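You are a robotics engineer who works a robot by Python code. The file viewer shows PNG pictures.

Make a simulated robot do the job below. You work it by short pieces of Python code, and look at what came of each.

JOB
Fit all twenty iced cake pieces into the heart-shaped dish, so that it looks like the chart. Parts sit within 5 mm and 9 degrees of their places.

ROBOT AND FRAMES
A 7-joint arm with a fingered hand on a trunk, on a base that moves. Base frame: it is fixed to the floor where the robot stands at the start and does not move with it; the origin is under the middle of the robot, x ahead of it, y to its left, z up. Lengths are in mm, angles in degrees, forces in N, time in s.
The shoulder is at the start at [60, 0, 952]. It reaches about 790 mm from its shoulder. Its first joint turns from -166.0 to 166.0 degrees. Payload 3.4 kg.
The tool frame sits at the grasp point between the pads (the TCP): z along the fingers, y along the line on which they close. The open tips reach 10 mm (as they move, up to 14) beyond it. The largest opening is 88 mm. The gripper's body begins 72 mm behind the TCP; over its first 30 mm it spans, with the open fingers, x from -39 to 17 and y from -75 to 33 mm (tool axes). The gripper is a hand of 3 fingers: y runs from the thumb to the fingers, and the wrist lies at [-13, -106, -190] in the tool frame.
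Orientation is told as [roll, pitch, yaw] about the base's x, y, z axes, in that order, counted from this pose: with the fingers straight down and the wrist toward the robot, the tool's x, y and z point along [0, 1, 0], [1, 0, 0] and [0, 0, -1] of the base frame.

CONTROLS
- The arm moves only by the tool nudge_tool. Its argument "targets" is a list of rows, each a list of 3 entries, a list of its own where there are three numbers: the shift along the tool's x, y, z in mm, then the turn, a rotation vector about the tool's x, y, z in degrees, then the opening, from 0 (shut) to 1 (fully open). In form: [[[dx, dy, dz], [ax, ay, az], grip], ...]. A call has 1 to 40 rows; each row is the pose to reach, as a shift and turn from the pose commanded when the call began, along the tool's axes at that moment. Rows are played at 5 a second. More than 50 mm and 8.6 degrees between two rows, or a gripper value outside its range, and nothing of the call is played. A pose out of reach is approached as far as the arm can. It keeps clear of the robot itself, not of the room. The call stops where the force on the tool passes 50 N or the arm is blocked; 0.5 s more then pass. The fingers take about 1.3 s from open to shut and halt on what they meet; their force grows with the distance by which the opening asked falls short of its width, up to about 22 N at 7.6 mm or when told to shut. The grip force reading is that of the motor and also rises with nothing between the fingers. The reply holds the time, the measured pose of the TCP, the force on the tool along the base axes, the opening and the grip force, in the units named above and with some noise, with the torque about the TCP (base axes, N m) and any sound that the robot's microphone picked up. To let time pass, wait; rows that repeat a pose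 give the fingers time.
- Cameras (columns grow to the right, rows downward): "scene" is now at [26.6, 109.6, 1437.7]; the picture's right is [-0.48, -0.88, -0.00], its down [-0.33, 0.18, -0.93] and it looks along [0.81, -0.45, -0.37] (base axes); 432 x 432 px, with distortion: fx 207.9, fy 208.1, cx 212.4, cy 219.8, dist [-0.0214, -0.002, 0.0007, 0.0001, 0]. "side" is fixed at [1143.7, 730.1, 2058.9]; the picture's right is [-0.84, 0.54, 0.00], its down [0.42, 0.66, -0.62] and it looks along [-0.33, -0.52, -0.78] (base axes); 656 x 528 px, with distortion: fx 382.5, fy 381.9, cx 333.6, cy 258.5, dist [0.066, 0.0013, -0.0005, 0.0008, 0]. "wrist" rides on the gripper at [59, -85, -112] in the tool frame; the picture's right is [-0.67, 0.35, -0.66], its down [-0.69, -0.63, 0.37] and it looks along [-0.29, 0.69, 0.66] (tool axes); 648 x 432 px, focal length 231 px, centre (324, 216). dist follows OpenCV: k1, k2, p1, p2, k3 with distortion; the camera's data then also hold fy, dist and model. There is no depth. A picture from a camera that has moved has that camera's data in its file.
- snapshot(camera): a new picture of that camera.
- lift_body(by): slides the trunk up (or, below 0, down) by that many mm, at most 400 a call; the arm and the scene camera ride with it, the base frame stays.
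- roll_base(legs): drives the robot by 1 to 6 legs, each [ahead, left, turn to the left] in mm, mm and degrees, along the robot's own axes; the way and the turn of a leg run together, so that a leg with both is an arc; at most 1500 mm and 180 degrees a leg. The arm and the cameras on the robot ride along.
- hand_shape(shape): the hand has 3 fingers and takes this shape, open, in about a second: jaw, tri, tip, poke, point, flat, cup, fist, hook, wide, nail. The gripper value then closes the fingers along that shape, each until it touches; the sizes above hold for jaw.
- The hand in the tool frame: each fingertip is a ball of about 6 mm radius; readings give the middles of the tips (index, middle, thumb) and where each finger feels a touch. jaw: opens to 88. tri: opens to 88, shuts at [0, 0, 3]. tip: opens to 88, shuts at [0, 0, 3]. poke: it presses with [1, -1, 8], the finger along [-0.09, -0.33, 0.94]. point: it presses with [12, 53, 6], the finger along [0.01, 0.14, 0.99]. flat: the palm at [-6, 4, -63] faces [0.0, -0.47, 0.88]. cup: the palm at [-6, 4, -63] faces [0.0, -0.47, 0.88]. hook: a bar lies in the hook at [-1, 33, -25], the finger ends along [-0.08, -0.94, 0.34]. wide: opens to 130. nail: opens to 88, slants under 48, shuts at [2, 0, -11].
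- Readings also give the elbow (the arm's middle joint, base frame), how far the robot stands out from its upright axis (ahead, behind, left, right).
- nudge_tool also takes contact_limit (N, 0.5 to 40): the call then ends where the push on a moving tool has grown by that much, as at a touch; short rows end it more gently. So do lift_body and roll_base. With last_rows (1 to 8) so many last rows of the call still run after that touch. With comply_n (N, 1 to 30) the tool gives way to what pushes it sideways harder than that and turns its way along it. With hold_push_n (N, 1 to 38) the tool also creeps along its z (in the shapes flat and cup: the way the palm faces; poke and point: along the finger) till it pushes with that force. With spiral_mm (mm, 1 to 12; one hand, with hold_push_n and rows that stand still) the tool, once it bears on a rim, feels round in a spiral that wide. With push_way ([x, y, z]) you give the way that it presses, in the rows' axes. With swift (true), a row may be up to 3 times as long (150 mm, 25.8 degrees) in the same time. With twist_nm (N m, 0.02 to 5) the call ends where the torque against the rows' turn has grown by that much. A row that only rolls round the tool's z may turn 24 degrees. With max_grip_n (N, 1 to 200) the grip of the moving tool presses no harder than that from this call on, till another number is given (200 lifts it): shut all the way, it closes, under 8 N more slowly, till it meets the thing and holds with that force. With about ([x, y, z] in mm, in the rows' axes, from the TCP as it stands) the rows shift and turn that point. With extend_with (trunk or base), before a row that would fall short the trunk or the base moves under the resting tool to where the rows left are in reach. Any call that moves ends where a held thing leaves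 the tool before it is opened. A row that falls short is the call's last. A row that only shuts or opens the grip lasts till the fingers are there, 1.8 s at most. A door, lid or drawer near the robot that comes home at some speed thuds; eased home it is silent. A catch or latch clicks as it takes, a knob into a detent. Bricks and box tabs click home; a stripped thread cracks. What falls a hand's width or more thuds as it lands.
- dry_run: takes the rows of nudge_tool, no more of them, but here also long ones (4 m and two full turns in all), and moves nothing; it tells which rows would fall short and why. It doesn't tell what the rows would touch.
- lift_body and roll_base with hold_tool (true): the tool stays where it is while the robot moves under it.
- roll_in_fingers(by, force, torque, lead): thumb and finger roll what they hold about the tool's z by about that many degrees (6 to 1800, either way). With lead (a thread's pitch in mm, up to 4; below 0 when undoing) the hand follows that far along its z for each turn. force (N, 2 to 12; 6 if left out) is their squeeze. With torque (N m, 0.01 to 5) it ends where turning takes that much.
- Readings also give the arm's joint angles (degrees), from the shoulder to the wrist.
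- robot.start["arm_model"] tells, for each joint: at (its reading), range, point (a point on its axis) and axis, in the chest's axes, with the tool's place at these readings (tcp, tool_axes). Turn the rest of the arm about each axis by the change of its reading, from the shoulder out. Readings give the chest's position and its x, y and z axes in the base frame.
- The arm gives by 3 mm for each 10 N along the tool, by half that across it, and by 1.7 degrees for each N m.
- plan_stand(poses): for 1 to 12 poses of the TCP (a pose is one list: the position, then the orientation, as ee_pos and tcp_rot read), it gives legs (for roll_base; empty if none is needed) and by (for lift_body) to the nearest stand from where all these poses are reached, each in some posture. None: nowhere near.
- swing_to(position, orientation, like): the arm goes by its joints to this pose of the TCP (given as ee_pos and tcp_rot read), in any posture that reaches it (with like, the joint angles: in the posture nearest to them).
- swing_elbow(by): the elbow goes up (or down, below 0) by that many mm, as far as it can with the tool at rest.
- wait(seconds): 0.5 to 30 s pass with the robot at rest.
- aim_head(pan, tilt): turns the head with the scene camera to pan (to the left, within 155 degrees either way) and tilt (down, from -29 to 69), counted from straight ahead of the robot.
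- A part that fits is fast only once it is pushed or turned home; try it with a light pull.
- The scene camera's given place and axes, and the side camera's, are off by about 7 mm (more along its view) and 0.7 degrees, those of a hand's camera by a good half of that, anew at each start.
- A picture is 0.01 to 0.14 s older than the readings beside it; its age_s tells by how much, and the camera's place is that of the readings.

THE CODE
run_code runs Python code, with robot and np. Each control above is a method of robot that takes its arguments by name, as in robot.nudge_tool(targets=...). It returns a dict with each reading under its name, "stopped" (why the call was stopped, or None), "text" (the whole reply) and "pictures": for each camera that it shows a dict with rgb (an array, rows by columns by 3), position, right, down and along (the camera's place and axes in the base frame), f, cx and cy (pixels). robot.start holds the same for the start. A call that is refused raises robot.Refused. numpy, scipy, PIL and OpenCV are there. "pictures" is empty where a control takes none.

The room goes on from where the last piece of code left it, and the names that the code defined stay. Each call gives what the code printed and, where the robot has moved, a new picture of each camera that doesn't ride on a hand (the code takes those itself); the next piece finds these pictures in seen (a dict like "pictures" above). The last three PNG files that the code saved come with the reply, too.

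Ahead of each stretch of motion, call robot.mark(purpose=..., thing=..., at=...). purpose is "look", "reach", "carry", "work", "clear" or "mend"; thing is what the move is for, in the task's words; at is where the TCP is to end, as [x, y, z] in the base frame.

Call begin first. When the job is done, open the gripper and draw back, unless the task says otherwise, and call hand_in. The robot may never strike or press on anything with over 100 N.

Request:
begin()

```text
The code runs in /workdir/runs/start0.
time: 0.0
ee_pos: [222.7, -307.6, 1073.9]
tcp_rot: [0.1, 0.1, -0.1]
wrist_force: [0.6, 0.7, 0.3]
torque: [0.02, 0.01, 0.03]
opening: 87.9
finger_force: 0.0
shape: jaw
fingertips: [[4.8, 49.3, 2.1], [-8.8, 50.3, 3.0], [0.0, -50.3, 1.2]]
joint angles: [6.4, -10.3, -64.8, 90.8, 25.9, 81.8, -72.9]
elbow: [27.2, -25.0, 1212.2]
trunk travel left (down, up): [-425.0, 165.0]
robot x, y, heading: [-2.8, 2.2, 0.1]
stands out: [286.0, 245.0, 241.0, 365.0]
chest position: [-0.6, -0.1, 951.9]
chest axes: [[1.0, 0.0, 0.0009], [0.0, 1.0, -0.0001], [-0.0009, 0.0001, 1.0]]
head pan, tilt: [-28.9, 22.1]
at 0 s; pictures: scene, side
```

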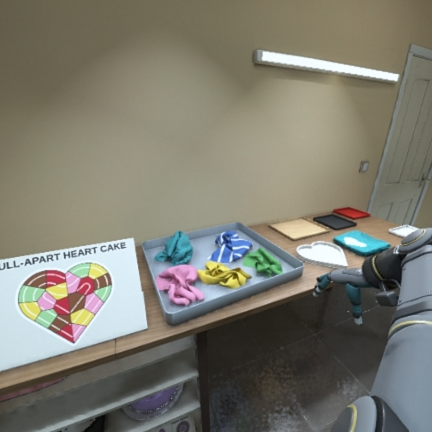

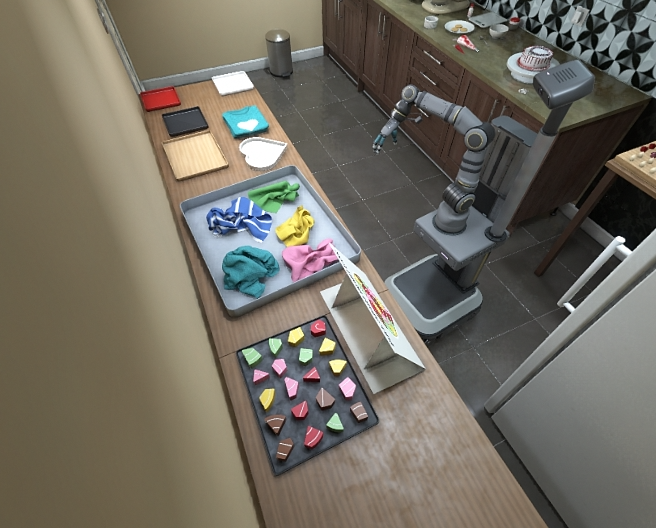

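```python
import numpy as np, cv2
from PIL import Image
print(robot.start.keys())
for k,v in robot.start.items():
    if k!='pictures': print(k, v)
for k,p in robot.start['pictures'].items():
    print(k,{a:b for a,b in p.items() if a!='rgb'})
P=robot.start['pictures']
def up(img,box,s,name):
    x0,y0,x1,y1=box
    c=img[y0:y1,x0:x1]
    Image.fromarray(cv2.resize(c,None,fx=s,fy=s,interpolation=cv2.INTER_CUBIC)).save(name)
up(P['scene']['rgb'],(0,230,160,380),6,'a.png')
up(P['side']['rgb'],(220,300,400,490),6,'b.png')
up(P['side']['rgb'],(120,50,400,330),4,'c.png')
```

```text
dict_keys(['stopped', 'text', 'time', 'ee_pos', 'tcp_rot', 'wrist_force', 'torque', 'opening', 'finger_force', 'shape', 'fingertips', 'joint angles', 'elbow', 'trunk travel left (down, up)', 'robot x, y, heading', 'stands out', 'chest position', 'chest axes', 'head pan, tilt', 'pictures', 'arm_model'])
stopped None
text time: 0.0
ee_pos: [222.7, -307.6, 1073.9]
tcp_rot: [0.1, 0.1, -0.1]
wrist_force: [0.6, 0.7, 0.3]
torque: [0.02, 0.01, 0.03]
opening: 87.9
finger_force: 0.0
shape: jaw
fingertips: [[4.8, 49.3, 2.1], [-8.8, 50.3, 3.0], [0.0, -50.3, 1.2]]
joint angles: [6.4, -10.3, -64.8, 90.8, 25.9, 81.8, -72.9]
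elbow: [27.2, -25.0, 1212.2]
trunk travel left (down, up): [-425.0, 165.0]
robot x, y, heading: [-2.8, 2.2, 0.1]
stands out: [286.0, 245.0, 241.0, 365.0]
chest position: [-0.6, -0.1, 951.9]
chest axes: [[1.0, 0.0, 0.0009], [0.0, 1.0, -0.0001], [-0.0009, 0.0001, 1.0]]
head pan, tilt: [-28.9, 22.1]
time 0.0
ee_pos [222.7, -307.6, 1073.9]
tcp_rot [0.1, 0.1, -0.1]
wrist_force [0.6, 0.7, 0.3]
torque [0.02, 0.01, 0.03]
opening 87.9
finger_force 0.0
shape jaw
fingertips [[4.8, 49.3, 2.1], [-8.8, 50.3, 3.0], [0.0, -50.3, 1.2]]
joint angles [6.4, -10.3, -64.8, 90.8, 25.9, 81.8, -72.9]
elbow [27.2, -25.0, 1212.2]
trunk travel left (down, up) [-425.0, 165.0]
robot x, y, heading [-2.8, 2.2, 0.1]
stands out [286.0, 245.0, 241.0, 365.0]
chest position [-0.6, -0.1, 951.9]
chest axes [[1.0, 0.0, 0.0009], [0.0, 1.0, -0.0001], [-0.0009, 0.0001, 1.0]]
head pan, tilt [-28.9, 22.1]
arm_model {'at': [6.37, -10.26, -64.82, 90.83, 25.87, 81.82, -72.93], 'range': [[-164.0, 164.0], [-84.0, 118.0], [-147.0, 147.0], [2.0, 147.0], [-164.0, 164.0], [-115.0, 115.0], [-172.0, 172.0]], 'point': [[60.7, -0.1, -153.2], [60.8, -0.1, 0.3], [47.1, 1.4, 77.2], [25.8, -27.4, 259.1], [51.5, -121.2, 299.0], [118.8, -321.0, 311.9], [160.8, -321.0, 255.9]], 'axis': [[-0.0009, 0.0001, -1.0], [0.1109, 0.9938, 0.0], [-0.1762, 0.0197, 0.9842], [0.9323, 0.3241, 0.1604], [0.3184, -0.946, 0.0612], [0.764, 0.2943, 0.5742], [0.6008, 0.0001, -0.7994]], 'slides': [False, False, False, False, False, False, False], 'tcp': [224.4, -308.3, 121.9], 'tool_axes': [[-0.0007, 1.0, -0.0004], [1.0, 0.0007, -0.0013], [-0.0013, -0.0004, -1.0]]}
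scene {'position': array([  26.6,  109.6, 1437.7]), 'right': array([-4.828e-01, -8.758e-01, -3.000e-04]), 'down': array([-0.3281,  0.1812, -0.9271]), 'along': array([ 0.812 , -0.4474, -0.3749]), 'f': 207.9, 'cx': 212.4, 'cy': 219.8, 'fy': 208.1, 'dist': array([-0.0214, -0.002 ,  0.0007,  0.0001,  0.    ]), 'model': 'radial', 'age_s': 0.039}
wrist {'position': array([ 136.9, -250.4, 1185.5]), 'right': array([ 0.3491, -0.6687,  0.6565]), 'down': array([-0.6284, -0.6868, -0.3653]), 'along': array([ 0.6952, -0.2851, -0.6599]), 'f': 230.6, 'cx': 324.0, 'cy': 216.0, 'age_s': 0.036}
side {'position': array([1143.7,  730.1, 2058.9]), 'right': array([-0.8439,  0.5366,  0.    ]), 'down': array([ 0.4205,  0.6614, -0.621 ]), 'along': array([-0.3332, -0.5241, -0.7838]), 'f': 382.5, 'cx': 333.6, 'cy': 258.5, 'fy': 381.9, 'dist': array([ 0.066 ,  0.0013, -0.0005,  0.0008,  0.    ]), 'model': 'radial', 'age_s': 0.066}
at 0 s; pictures: a.png, b.png, c.png
```

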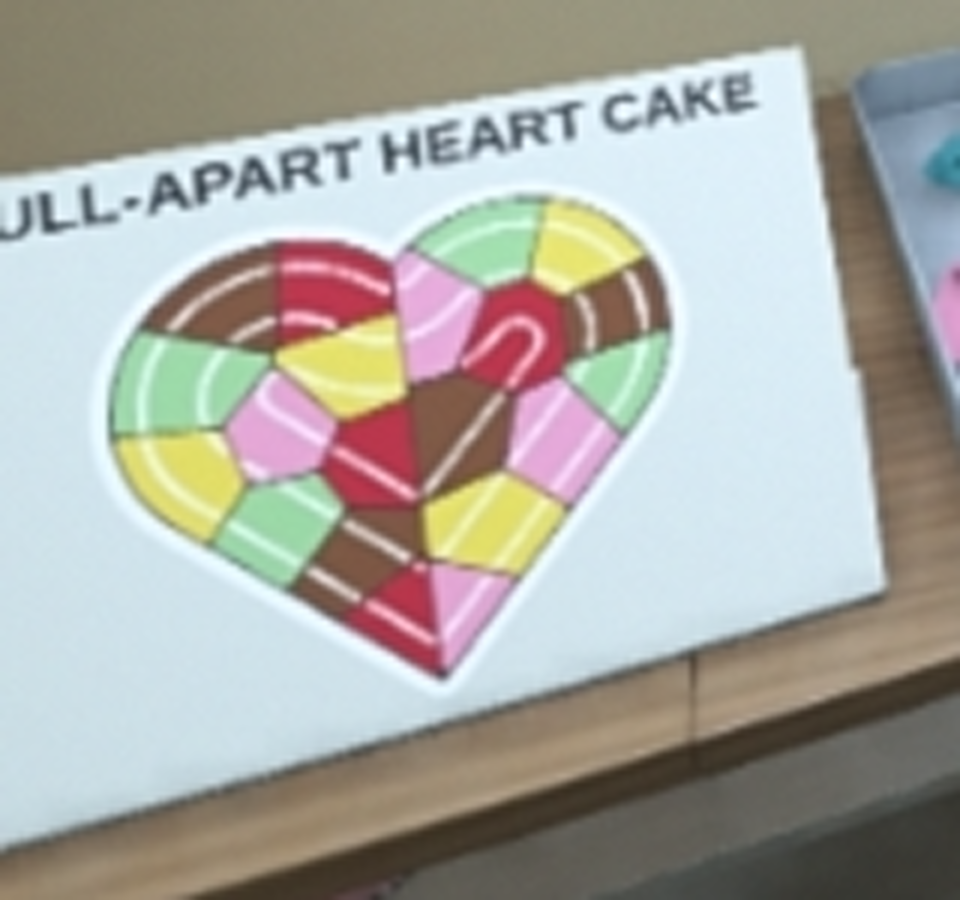

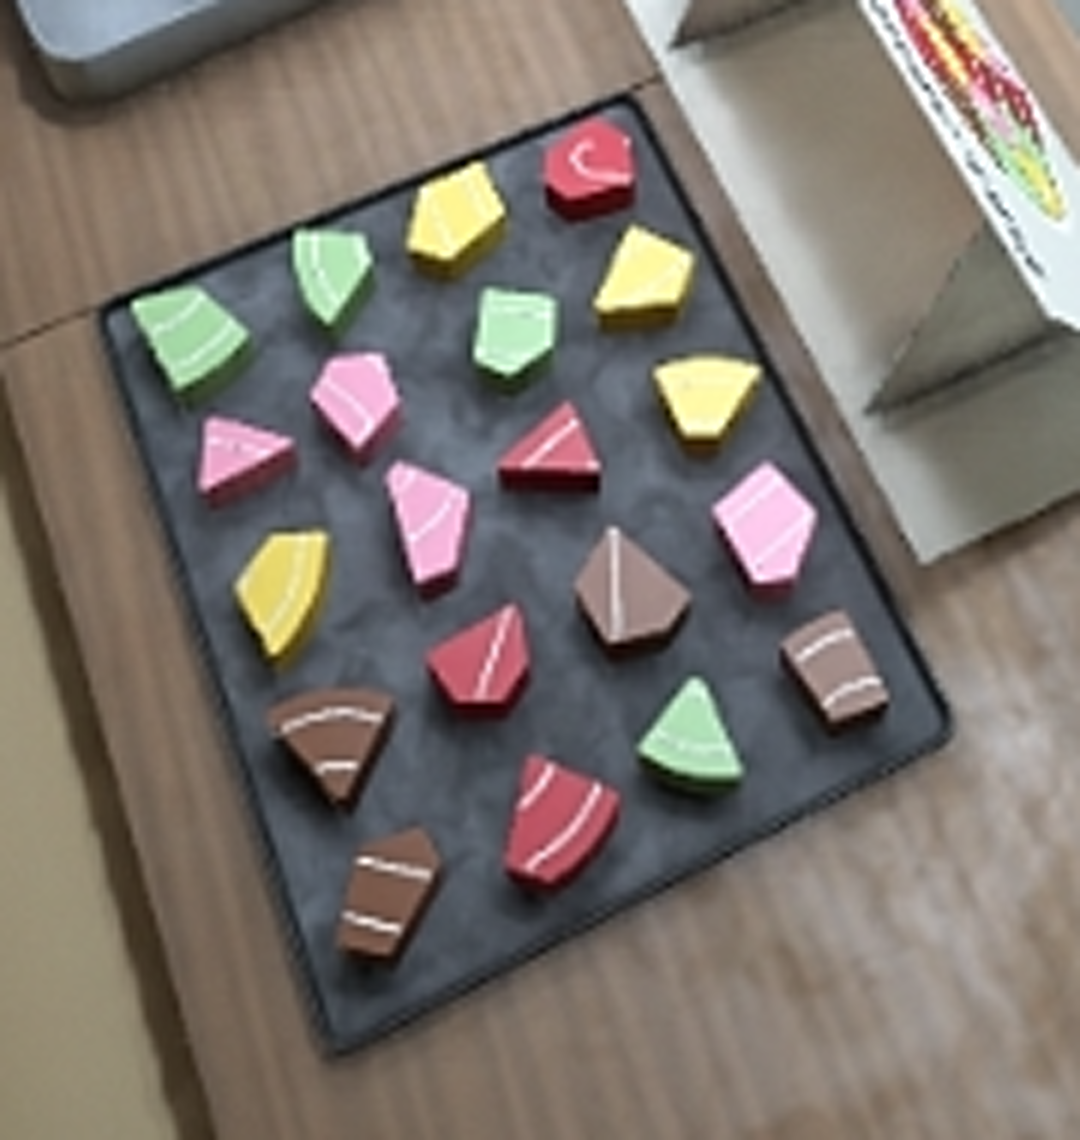

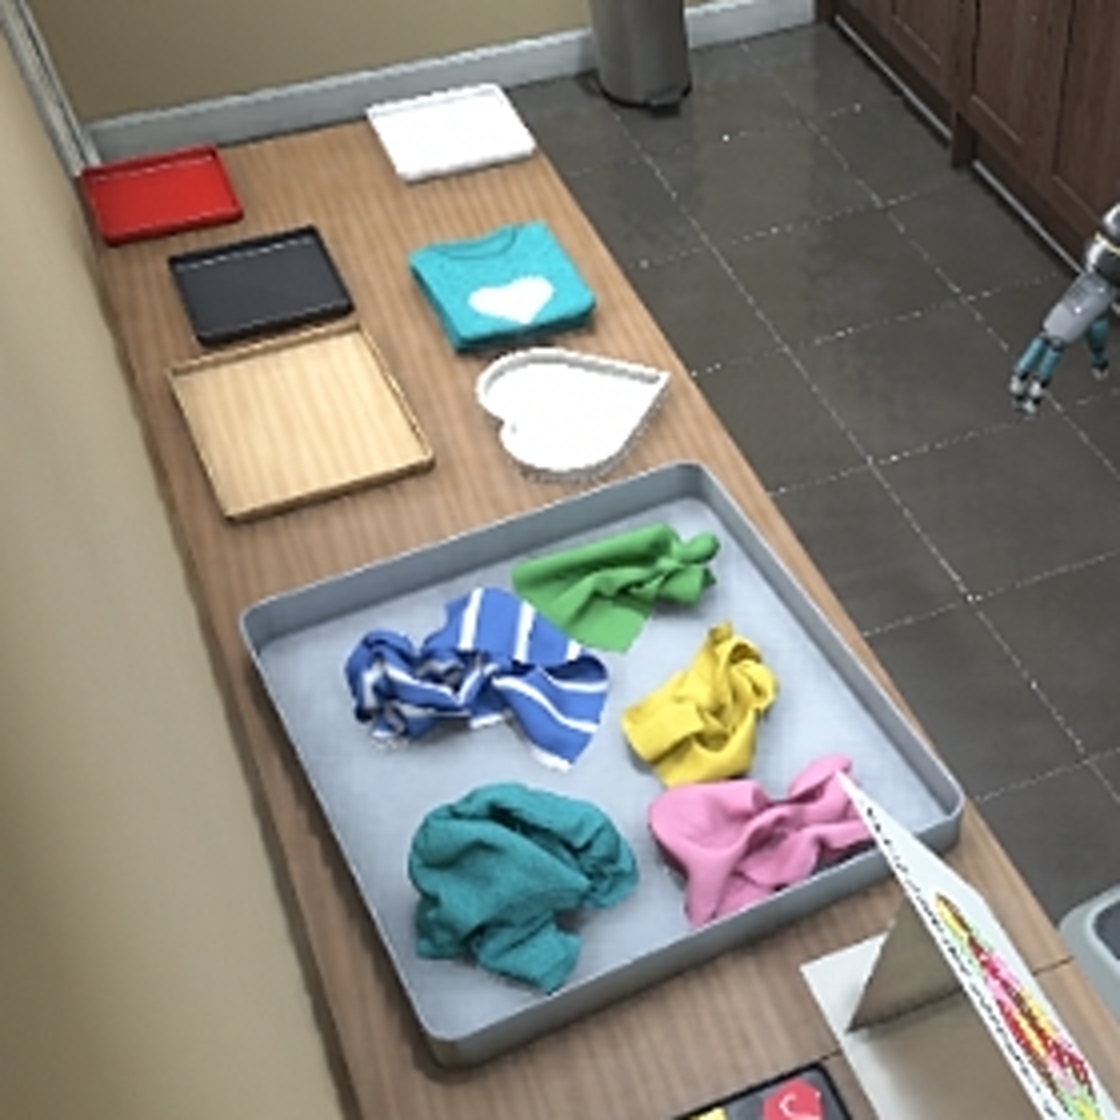

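```python
def cam_K(p):
    return np.array([[p['f'],0,p['cx']],[0,p.get('fy',p['f']),p['cy']],[0,0,1.]])
def cam_R(p):
    R=np.array([p['right'],p['down'],p['along']],float)
    u,s,vt=np.linalg.svd(R); return u@vt   # world->cam
def cam_D(p):
    return np.array(p.get('dist',np.zeros(5)),float)
def rays(p,uv):
    uv=np.array(uv,float).reshape(-1,1,2)
    n=cv2.undistortPoints(uv,cam_K(p),cam_D(p)).reshape(-1,2)
    d=np.c_[n,np.ones(len(n))]@cam_R(p)
    return d/np.linalg.norm(d,axis=1)[:,None]
def onz(p,uv,z):
    d=rays(p,uv); o=np.array(p['position'],float)
    t=(z-o[2])/d[:,2]
    return o+d*t[:,None]
def proj(p,X):
    X=np.array(X,float).reshape(-1,3)
    c=(X-np.array(p['position']))@cam_R(p).T
    x=c[:,0]/c[:,2]; y=c[:,1]/c[:,2]
    k1,k2,p1,p2,k3=cam_D(p)
    r2=x*x+y*y; rad=1+k1*r2+k2*r2**2+k3*r2**3
    xd=x*rad+2*p1*x*y+p2*(r2+2*x*x); yd=y*rad+p1*(r2+2*y*y)+2*p2*x*y
    K=cam_K(p)
    return np.c_[K[0,0]*xd+K[0,2],K[1,1]*yd+K[1,2]]
def tri(obs):
    A=np.zeros((3,3));b=np.zeros(3)
    for p,uv in obs:
        d=rays(p,uv)[0];o=np.array(p['position'],float)
        M=np.eye(3)-np.outer(d,d);A+=M;b+=M@o
    X=np.linalg.solve(A,b)
    return X,[np.round(proj(p,X)[0]-np.array(uv),1) for p,uv in obs]
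def snapavg(cam,n=6):
    ims=[];
    for i in range(n):
        r=robot.snapshot(camera=cam); p=r['pictures'][cam]; ims.append(p['rgb'].astype(float))
    p=dict(p); p['rgb']=np.clip(np.mean(ims,0)+.5,0,255).astype(np.uint8); p['rd']={k:v for k,v in r.items() if k!='pictures'}
    return p
S0=snapavg('scene'); D0=snapavg('side'); W0=snapavg('wrist',2)
print(S0['rd']['time'],W0['rd']['time'])
up(S0['rgb'],(0,180,432,432),3,'a.png')
up(D0['rgb'],(0,0,656,528),2,'b.png')
up(W0['rgb'],(0,0,648,432),2,'c.png')
```

```text
Traceback (most recent call last):
  File "code2", line 41, in <module>
    print(S0['rd']['time'],W0['rd']['time'])
          ~~~~~~~~^^^^^^^^
KeyError: 'time'
at 0 s; pictures: none, as the robot has not moved
```

```python
print(S0['rd'])
up(S0['rgb'],(0,180,432,432),3,'a.png')
up(D0['rgb'],(0,0,656,528),2,'b.png')
up(W0['rgb'],(0,0,648,432),2,'c.png')
```

```text
{'stopped': None, 'text': 'taken', 'taken': ''}
at 0 s; pictures: a.png, b.png, c.png
```

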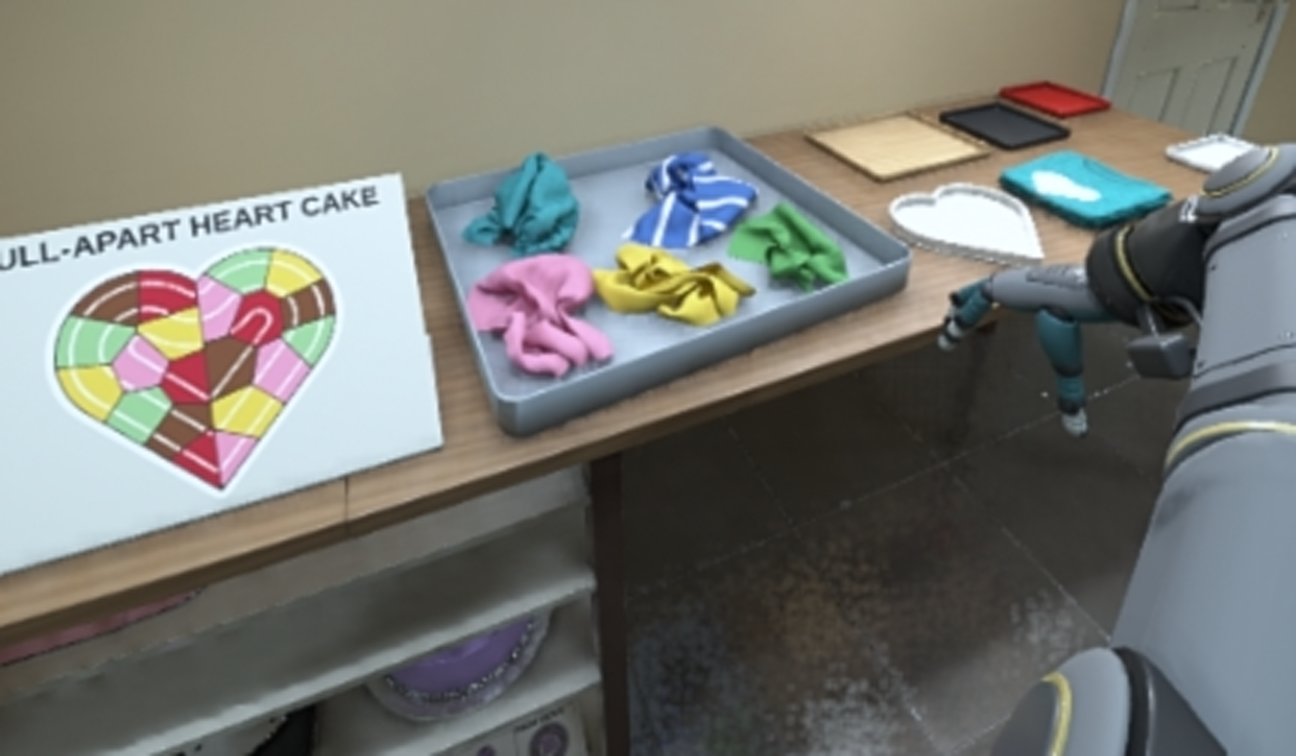

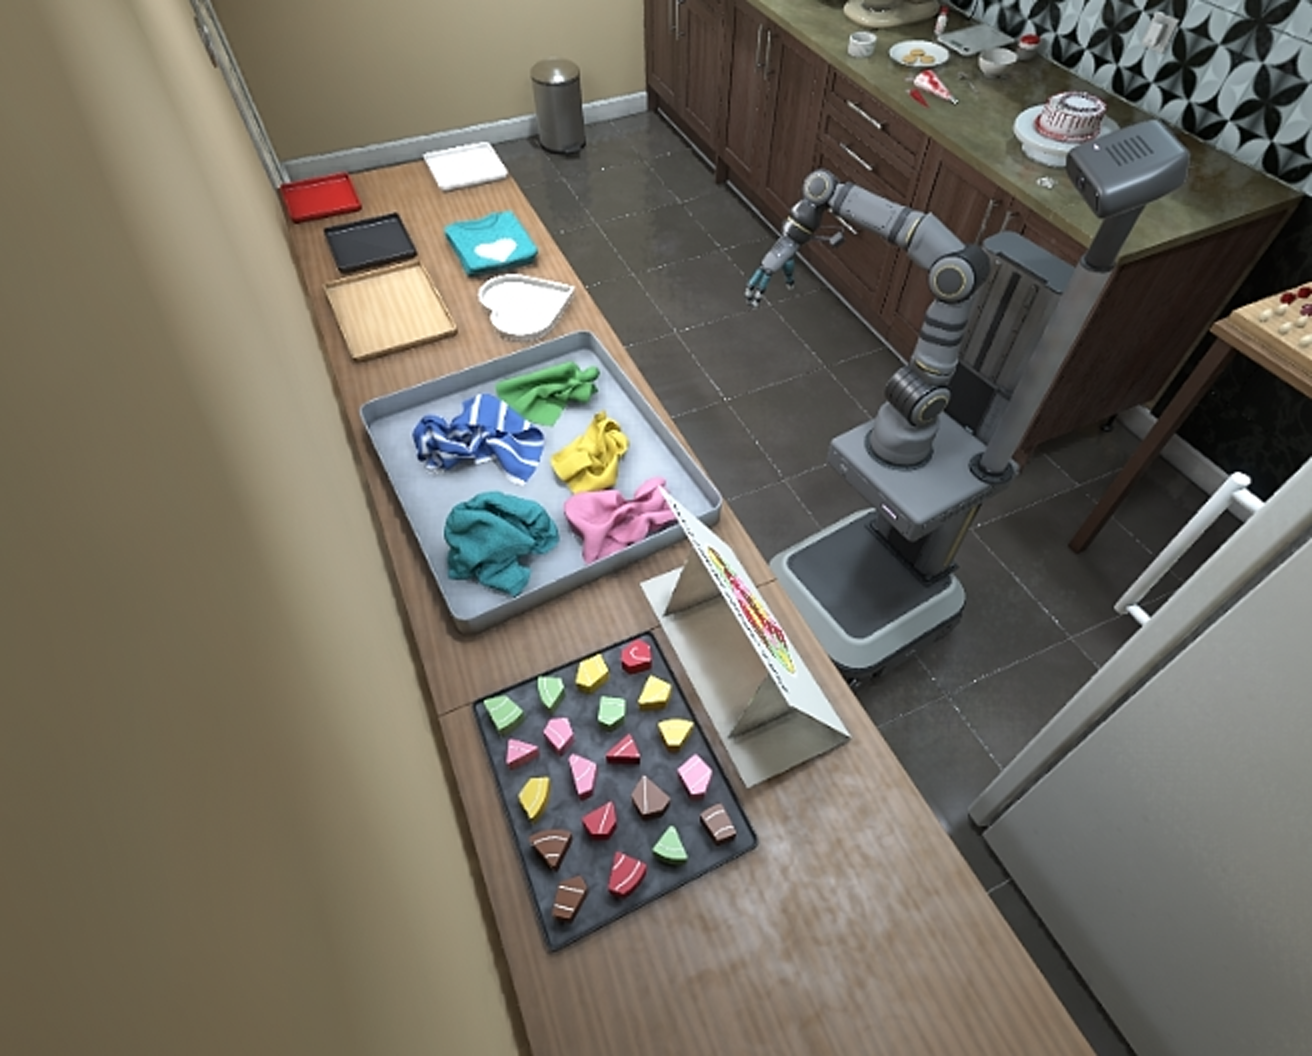

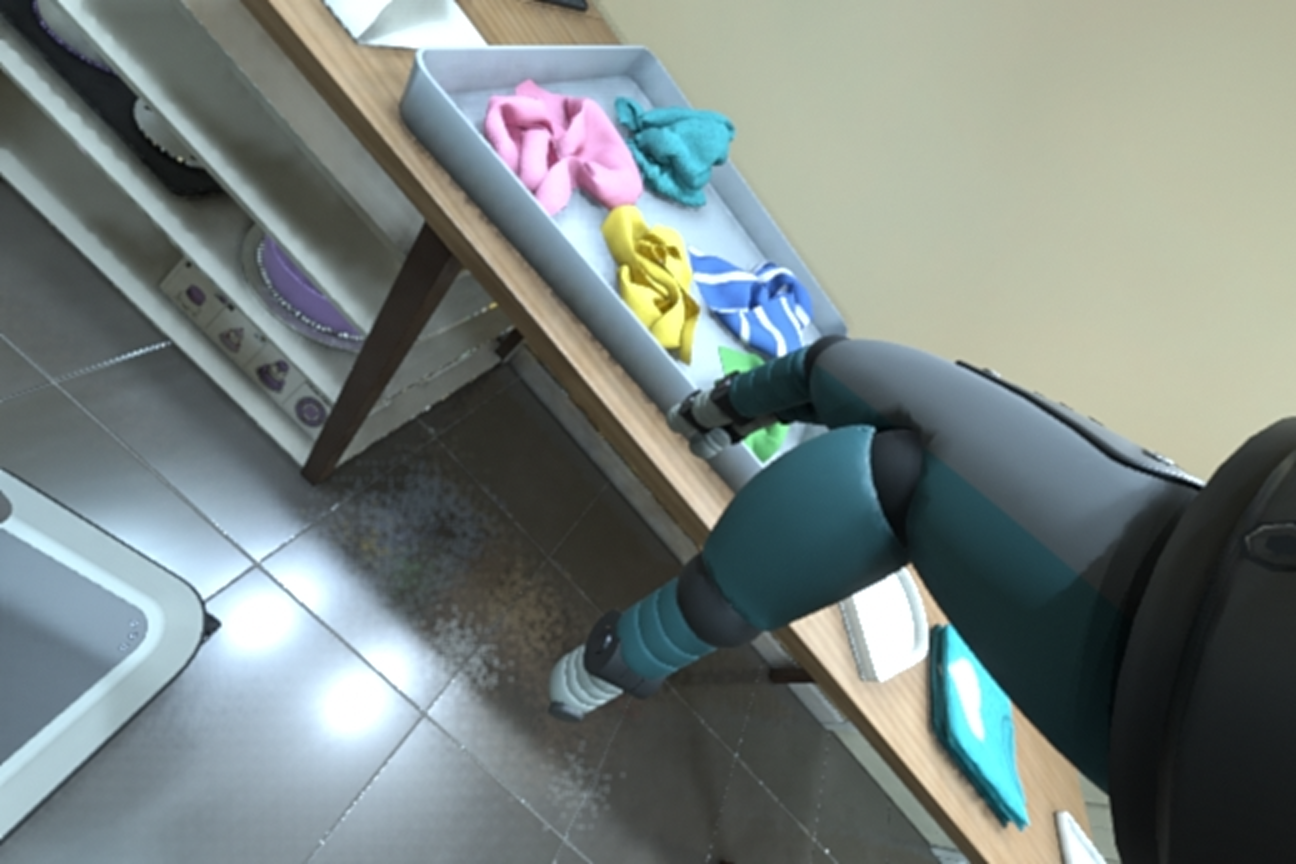

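```python
def s3(x,y): return ((x+.5)/3-.5,(y+.5)/3-.5+180)
def d2(x,y): return ((x+.5)/2-.5,(y+.5)/2-.5)
pts={'seam front':(s3(347,519),d2(775,580)),
'heart tip':(s3(1042,257),d2(574,288)),
'chart top right':(s3(400,175),d2(661,486)),
'wood tray corner':(s3(880,180),d2(456,331)),
'wood tray corner2':(s3(806,135),d2(354,359)),
'red tray':(s3(1110,103),d2(348,174)),
}
for k,(a,b) in pts.items():
    X,e=tri([(S0,a),(D0,b)]);print(k,X.round(0),e)
```

```text
seam front [535. 158. 842.] [array([ 1.1, -1.1]), array([0.8, 0.6])]
heart tip [ 436. -834.  874.] [array([-0.6,  0.7]), array([-0.2, -0.9])]
chart top right [ 716.   40. 1114.] [array([ 0.4, -0.4]), array([0.4, 0.5])]
wood tray corner [ 759. -842.  863.] [array([-0.2,  0.2]), array([-0.1, -0.4])]
wood tray corner2 [1002. -871.  862.] [array([-0.2,  0.3]), array([-0.2, -0.5])]
red tray [  741. -1664.   882.] [array([-0.6,  0.6]), array([-0.2, -1.1])]
at 0 s; pictures: none, as the robot has not moved
```

```python
def ortho(p,z,xr,yr,s,interp=cv2.INTER_CUBIC):
    # image: up = +x, left = +y ; s px per mm
    xs=np.arange(xr[1],xr[0],-1/s); ys=np.arange(yr[1],yr[0],-1/s)
    X,Y=np.meshgrid(xs,ys,indexing='ij')
    Pw=np.c_[X.ravel(),Y.ravel(),np.full(X.size,z)]
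    uv=proj(p,Pw)
    bad=((Pw-np.array(p['position']))@cam_R(p)[2])<1
    uv[bad]=-100
    m=uv.reshape(X.shape+(2,)).astype(np.float32)
    return cv2.remap(p['rgb'],m[...,0],m[...,1],interp)
def grid(im,xr,yr,s,step=100,col=(255,255,0)):
    im=im.copy()
    for x in np.arange(np.ceil(xr[0]/step)*step,xr[1],step):
        r=int((xr[1]-x)*s); cv2.line(im,(0,r),(12,r),col,1); cv2.putText(im,str(int(x)),(14,r+4),0,0.4,col,1)
        for y in np.arange(np.ceil(yr[0]/step)*step,yr[1],step):
            c=int((yr[1]-y)*s); cv2.drawMarker(im,(c,r),col,cv2.MARKER_CROSS,5,1)
    for y in np.arange(np.ceil(yr[0]/step)*step,yr[1],step):
        c=int((yr[1]-y)*s); cv2.putText(im,str(int(y)),(c-12,12),0,0.4,col,1)
    return im
def save(im,n): Image.fromarray(im).save(n)
xr=(200,1300);yr=(-1300,900)
save(grid(ortho(D0,845,xr,yr,.7),xr,yr,.7),'a.png')
save(grid(ortho(S0,845,xr,yr,.7),xr,yr,.7),'b.png')
xr=(-1000,1300);yr=(-1800,1200)
save(grid(ortho(D0,0,xr,yr,.45),xr,yr,.45,200),'c.png')
```

```text
at 0 s; pictures: a.png, b.png, c.png
```

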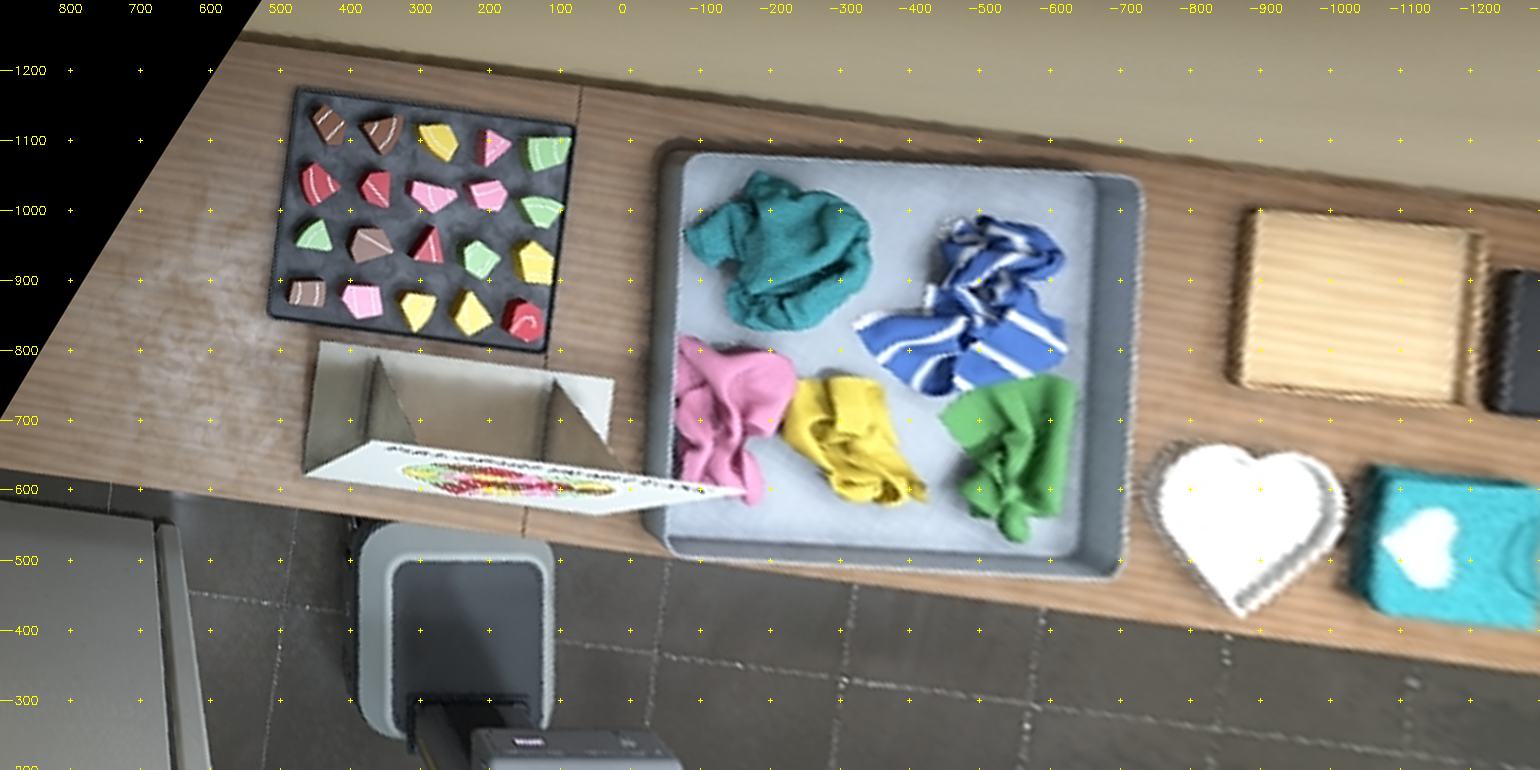

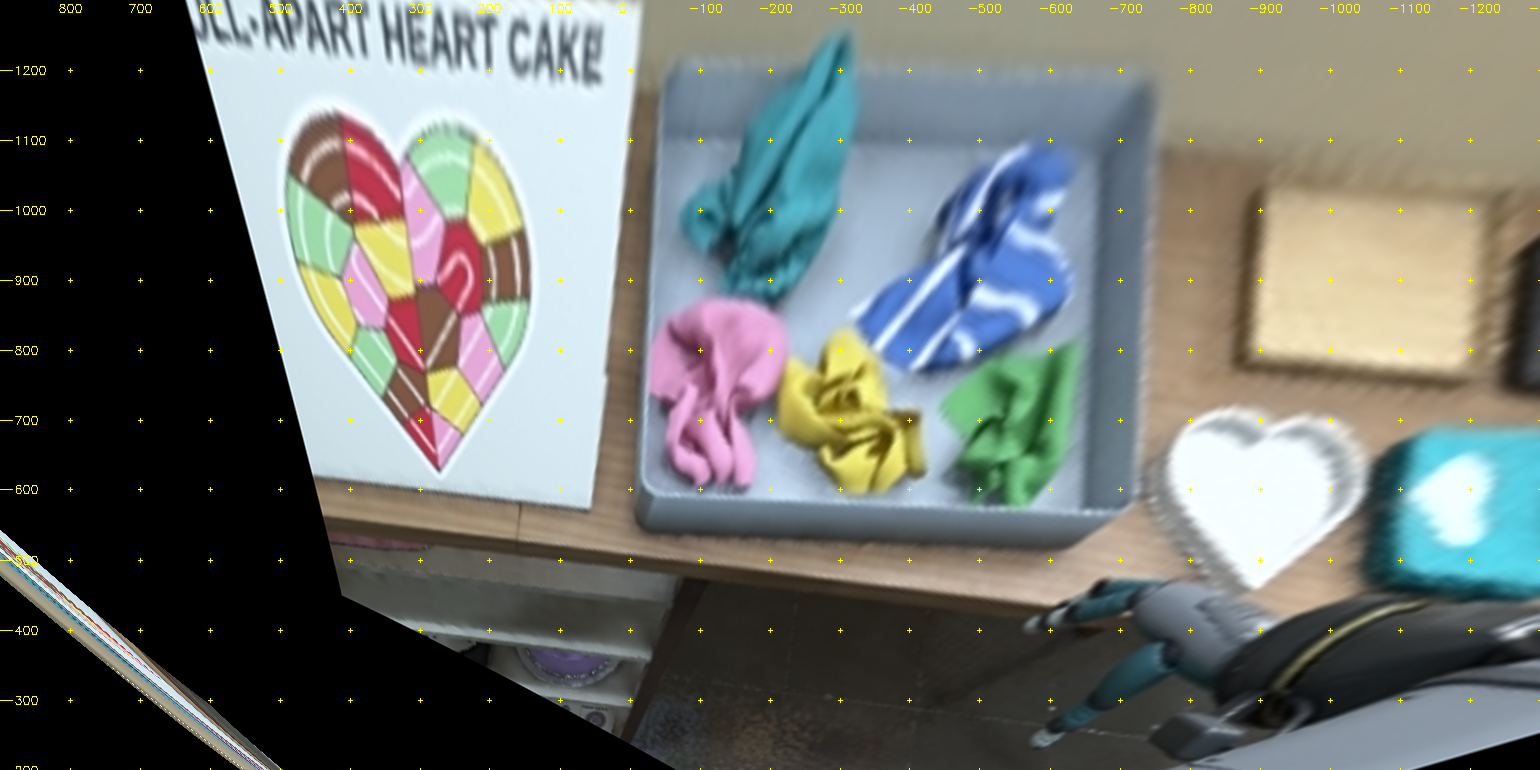

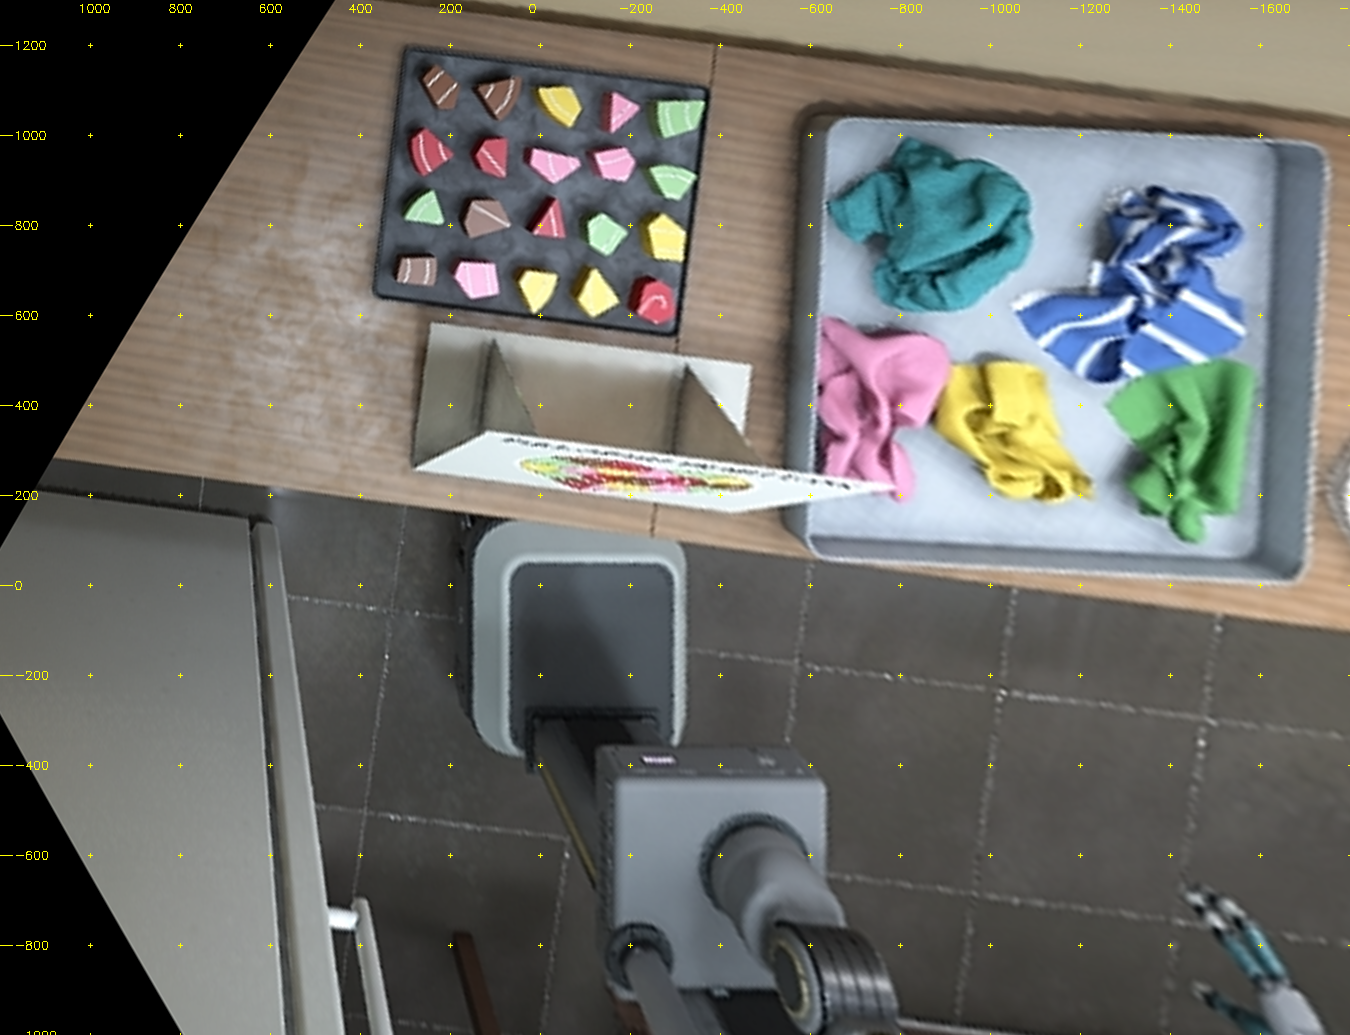

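```python
import time
def gam(im,g=0.6): return (255*(im/255.)**g).astype(np.uint8)
def upg(img,box,s,name,step=10,g=None):
    x0,y0,x1,y1=box
    c=img[y0:y1,x0:x1]
    if g: c=gam(c,g)
    c=cv2.resize(c,None,fx=s,fy=s,interpolation=cv2.INTER_CUBIC)
    for x in range((x0//step+1)*step,x1,step):
        X=int((x-x0+.5)*s); cv2.line(c,(X,0),(X,6),(255,255,0),1); cv2.putText(c,str(x),(X-10,17),0,0.35,(255,255,0),1)
    for y in range((y0//step+1)*step,y1,step):
        Y=int((y-y0+.5)*s); cv2.line(c,(0,Y),(6,Y),(255,255,0),1); cv2.putText(c,str(y),(8,Y+4),0,0.35,(255,255,0),1)
    save(c,name)
upg(S0['rgb'],(0,310,240,432),5,'a.png',g=.6)
upg(W0['rgb'],(0,0,300,260),4,'b.png',g=.6)
upg(D0['rgb'],(360,100,560,360),5,'c.png',g=.8)
```

```text
at 0 s; pictures: a.png, b.png, c.png
```

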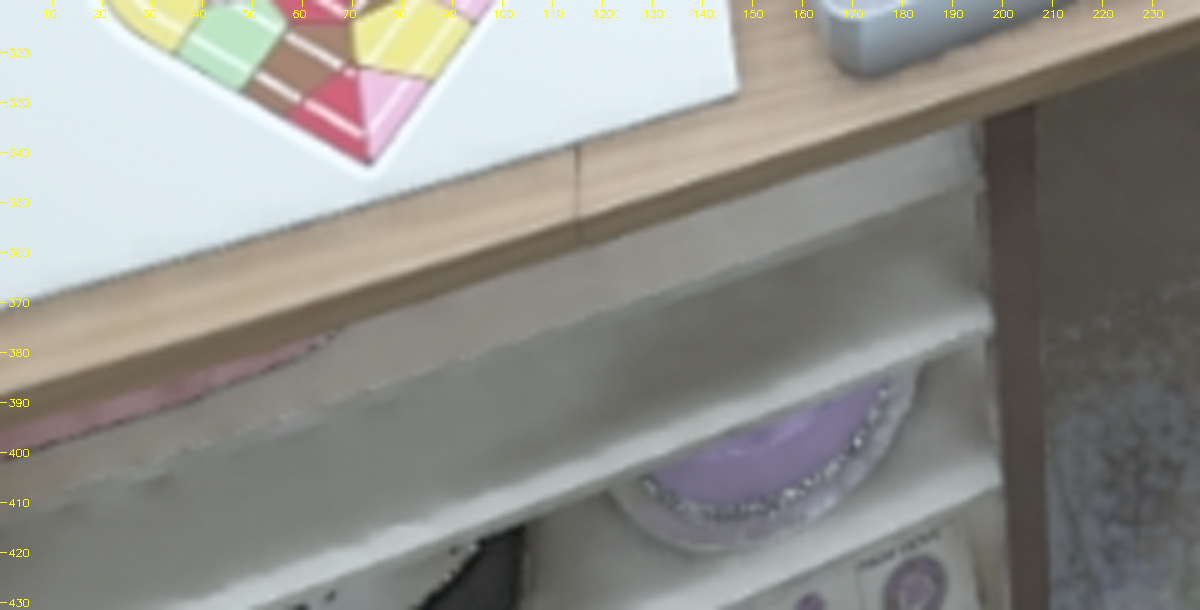

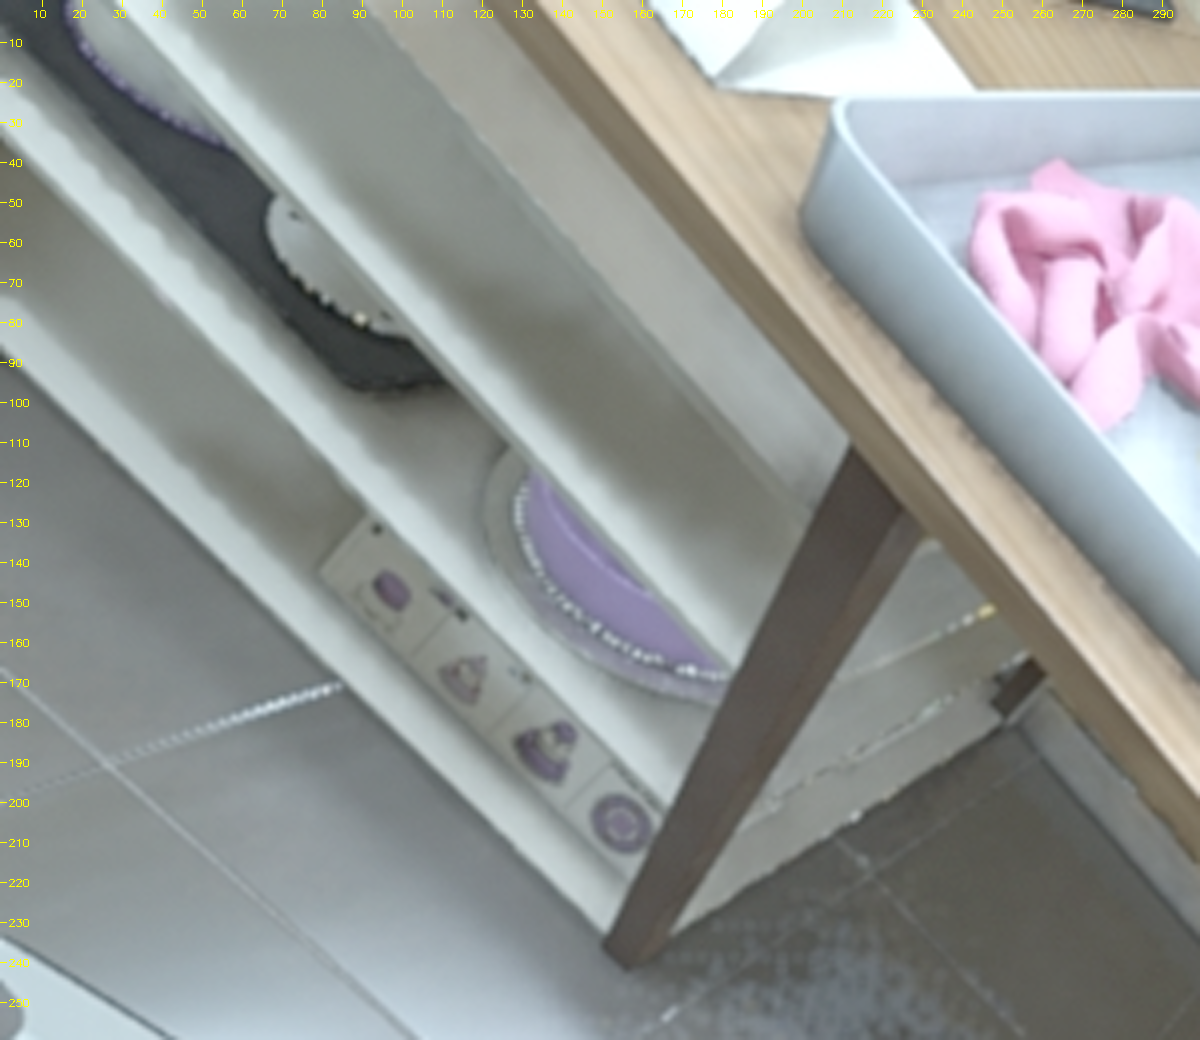

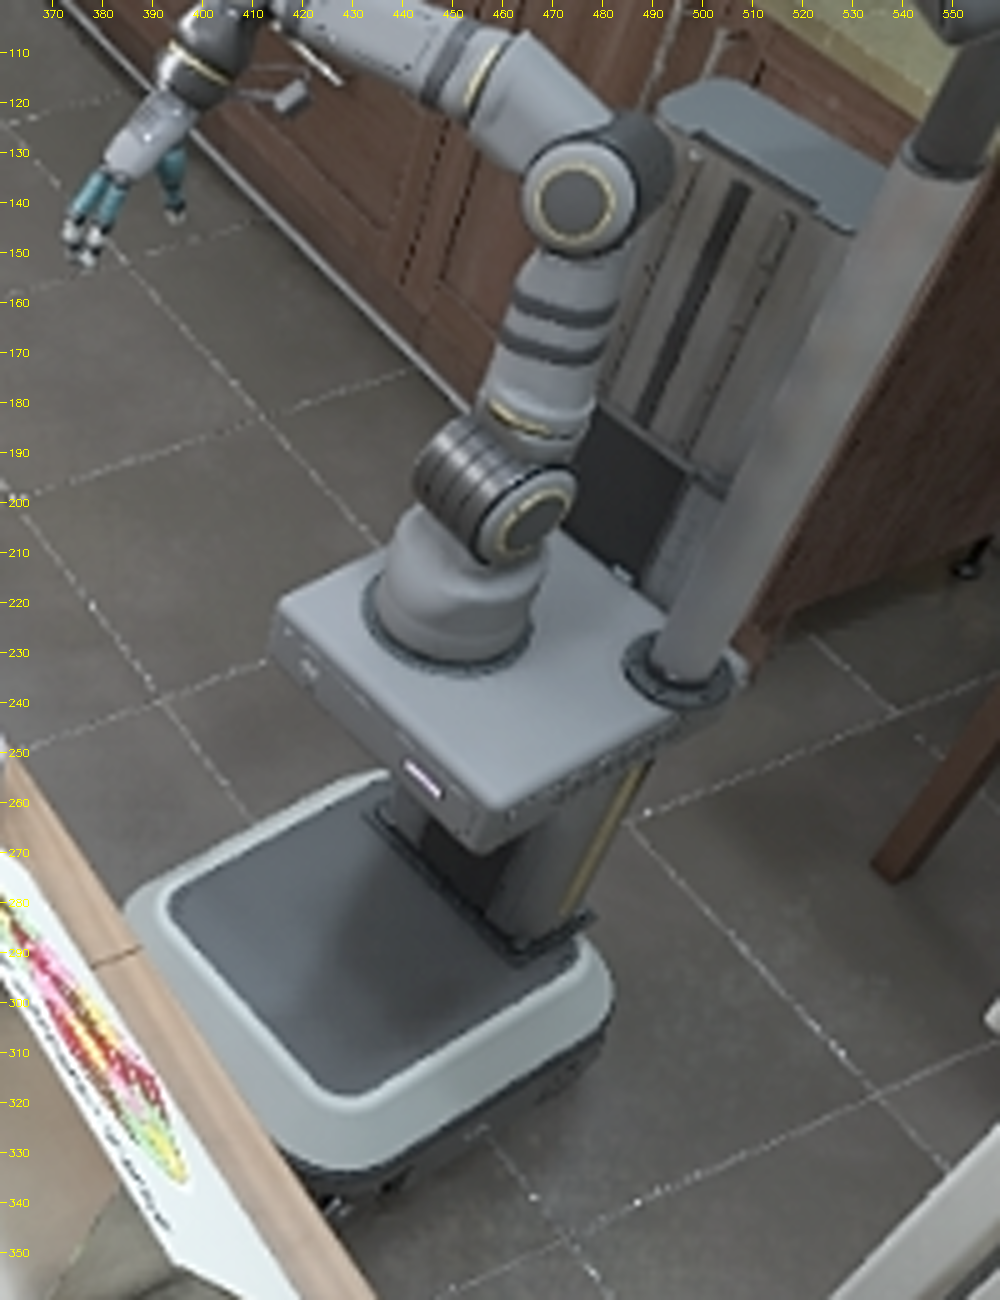

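```python
np.set_printoptions(suppress=True,linewidth=160,precision=2)
print('shelf front floor',onz(W0,[(0,86),(85,170),(150,232)],0).round(0))
print('leg foot',onz(W0,[(150,236),(157,242),(166,236)],0).round(0))
print('table edge wrist',onz(W0,[(135,0),(220,102),(299,195)],845).round(0))
print('table edge scene',onz(S0,[(0,388),(115,353),(239,313)],845).round(0))
print('table edge side',onz(D0,[(387,290),(433,359),(360,250)],845).round(0))
print('chart br',tri([(S0,(147,328)),(W0,(179,21))]))
print('purple',tri([(S0,(177,422)),(W0,(155,205))]))
print('base wrist',onz(W0,[(0,234),(102,300),(110,312),(0,420)],170).round(0))
for z in (150,200,250):
    print('base side',z,onz(D0,[(384,284),(392,276),(432,253),(481,300),(474,310),(436,332),(422,332)],z).round(0).tolist())
print('chest',onz(D0,[(415,220),(459,261),(508,233)],745).round(0).tolist())
print('arm base', onz(D0,[(449,221)],745).round(0))
print('fridge',onz(D0,[(487,410),(494,413),(484,404)],0).round(0))
print('other table leg',onz(D0,[(538,275)],0).round(0), 'cabinet',onz(D0,[(505,233),(452,184),(360,91)],0).round(0))
for pos in ([1100,280,875],[870,300,875],[570,-860,875]):
    try:
        r=robot.plan_stand(poses=[pos+[0,0,-7]]); print(pos,r['text'])
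    except Exception as e: print(e)
```

```text
shelf front floor [[618. 647.   0.]
 [566. 259.   0.]
 [527. -78.   0.]]
leg foot [[ 514.  -91.    0.]
 [ 511. -128.    0.]
 [ 554. -132.    0.]]
table edge wrist [[ 534.  110.  845.]
 [ 509.  -94.  845.]
 [ 486. -324.  845.]]
table edge scene [[ 564.  439.  845.]
 [ 530.  162.  845.]
 [ 478. -249.  845.]]
table edge side [[539. 156. 845.]
 [578. 456. 845.]
 [512. -61. 845.]]
chart br (array([567.31,  57.94, 855.5 ]), [array([ 0., -1.]), array([-1.5,  0.6])])
purple (array([616.45, -12.16,  68.01]), [array([1. , 2.7]), array([ 2.2, -2. ])])
base wrist [[ 235.  128.  170.]
 [ 230. -173.  170.]
 [ 215. -215.  170.]
 [ -50. -225.  170.]]
base side 150 [[181.0, -217.0, 150.0], [104.0, -238.0, 150.0], [-224.0, -246.0, 150.0], [-224.0, 173.0, 150.0], [-141.0, 200.0, 150.0], [135.0, 190.0, 150.0], [199.0, 150.0, 150.0]]
base side 200 [[206.0, -192.0, 200.0], [131.0, -213.0, 200.0], [-188.0, -220.0, 200.0], [-188.0, 187.0, 200.0], [-108.0, 213.0, 200.0], [161.0, 205.0, 200.0], [224.0, 165.0, 200.0]]
base side 250 [[231.0, -167.0, 250.0], [158.0, -188.0, 250.0], [-152.0, -195.0, 250.0], [-153.0, 202.0, 250.0], [-74.0, 227.0, 250.0], [188.0, 219.0, 250.0], [249.0, 180.0, 250.0]]
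chest [[134.0, -138.0, 745.0], [135.0, 154.0, 745.0], [-165.0, 153.0, 745.0]]
arm base [[  5. -47. 745.]]
fridge [[137. 617.   0.]
 [119. 646.   0.]
 [128. 588.   0.]]
other table leg [[-782.  184.    0.]] cabinet [[ -889.  -186.     0.]
 [ -944.  -782.     0.]
 [-1145. -2363.     0.]]
[1100, 280, 875] legs: None
by: None
[870, 300, 875] legs: [[225.0, 300.0, 0.0]]
by: 100.0
[570, -860, 875] legs: [[225.0, -450.0, 0.0]]
by: 0.0
at 0 s; pictures: scene, side
```

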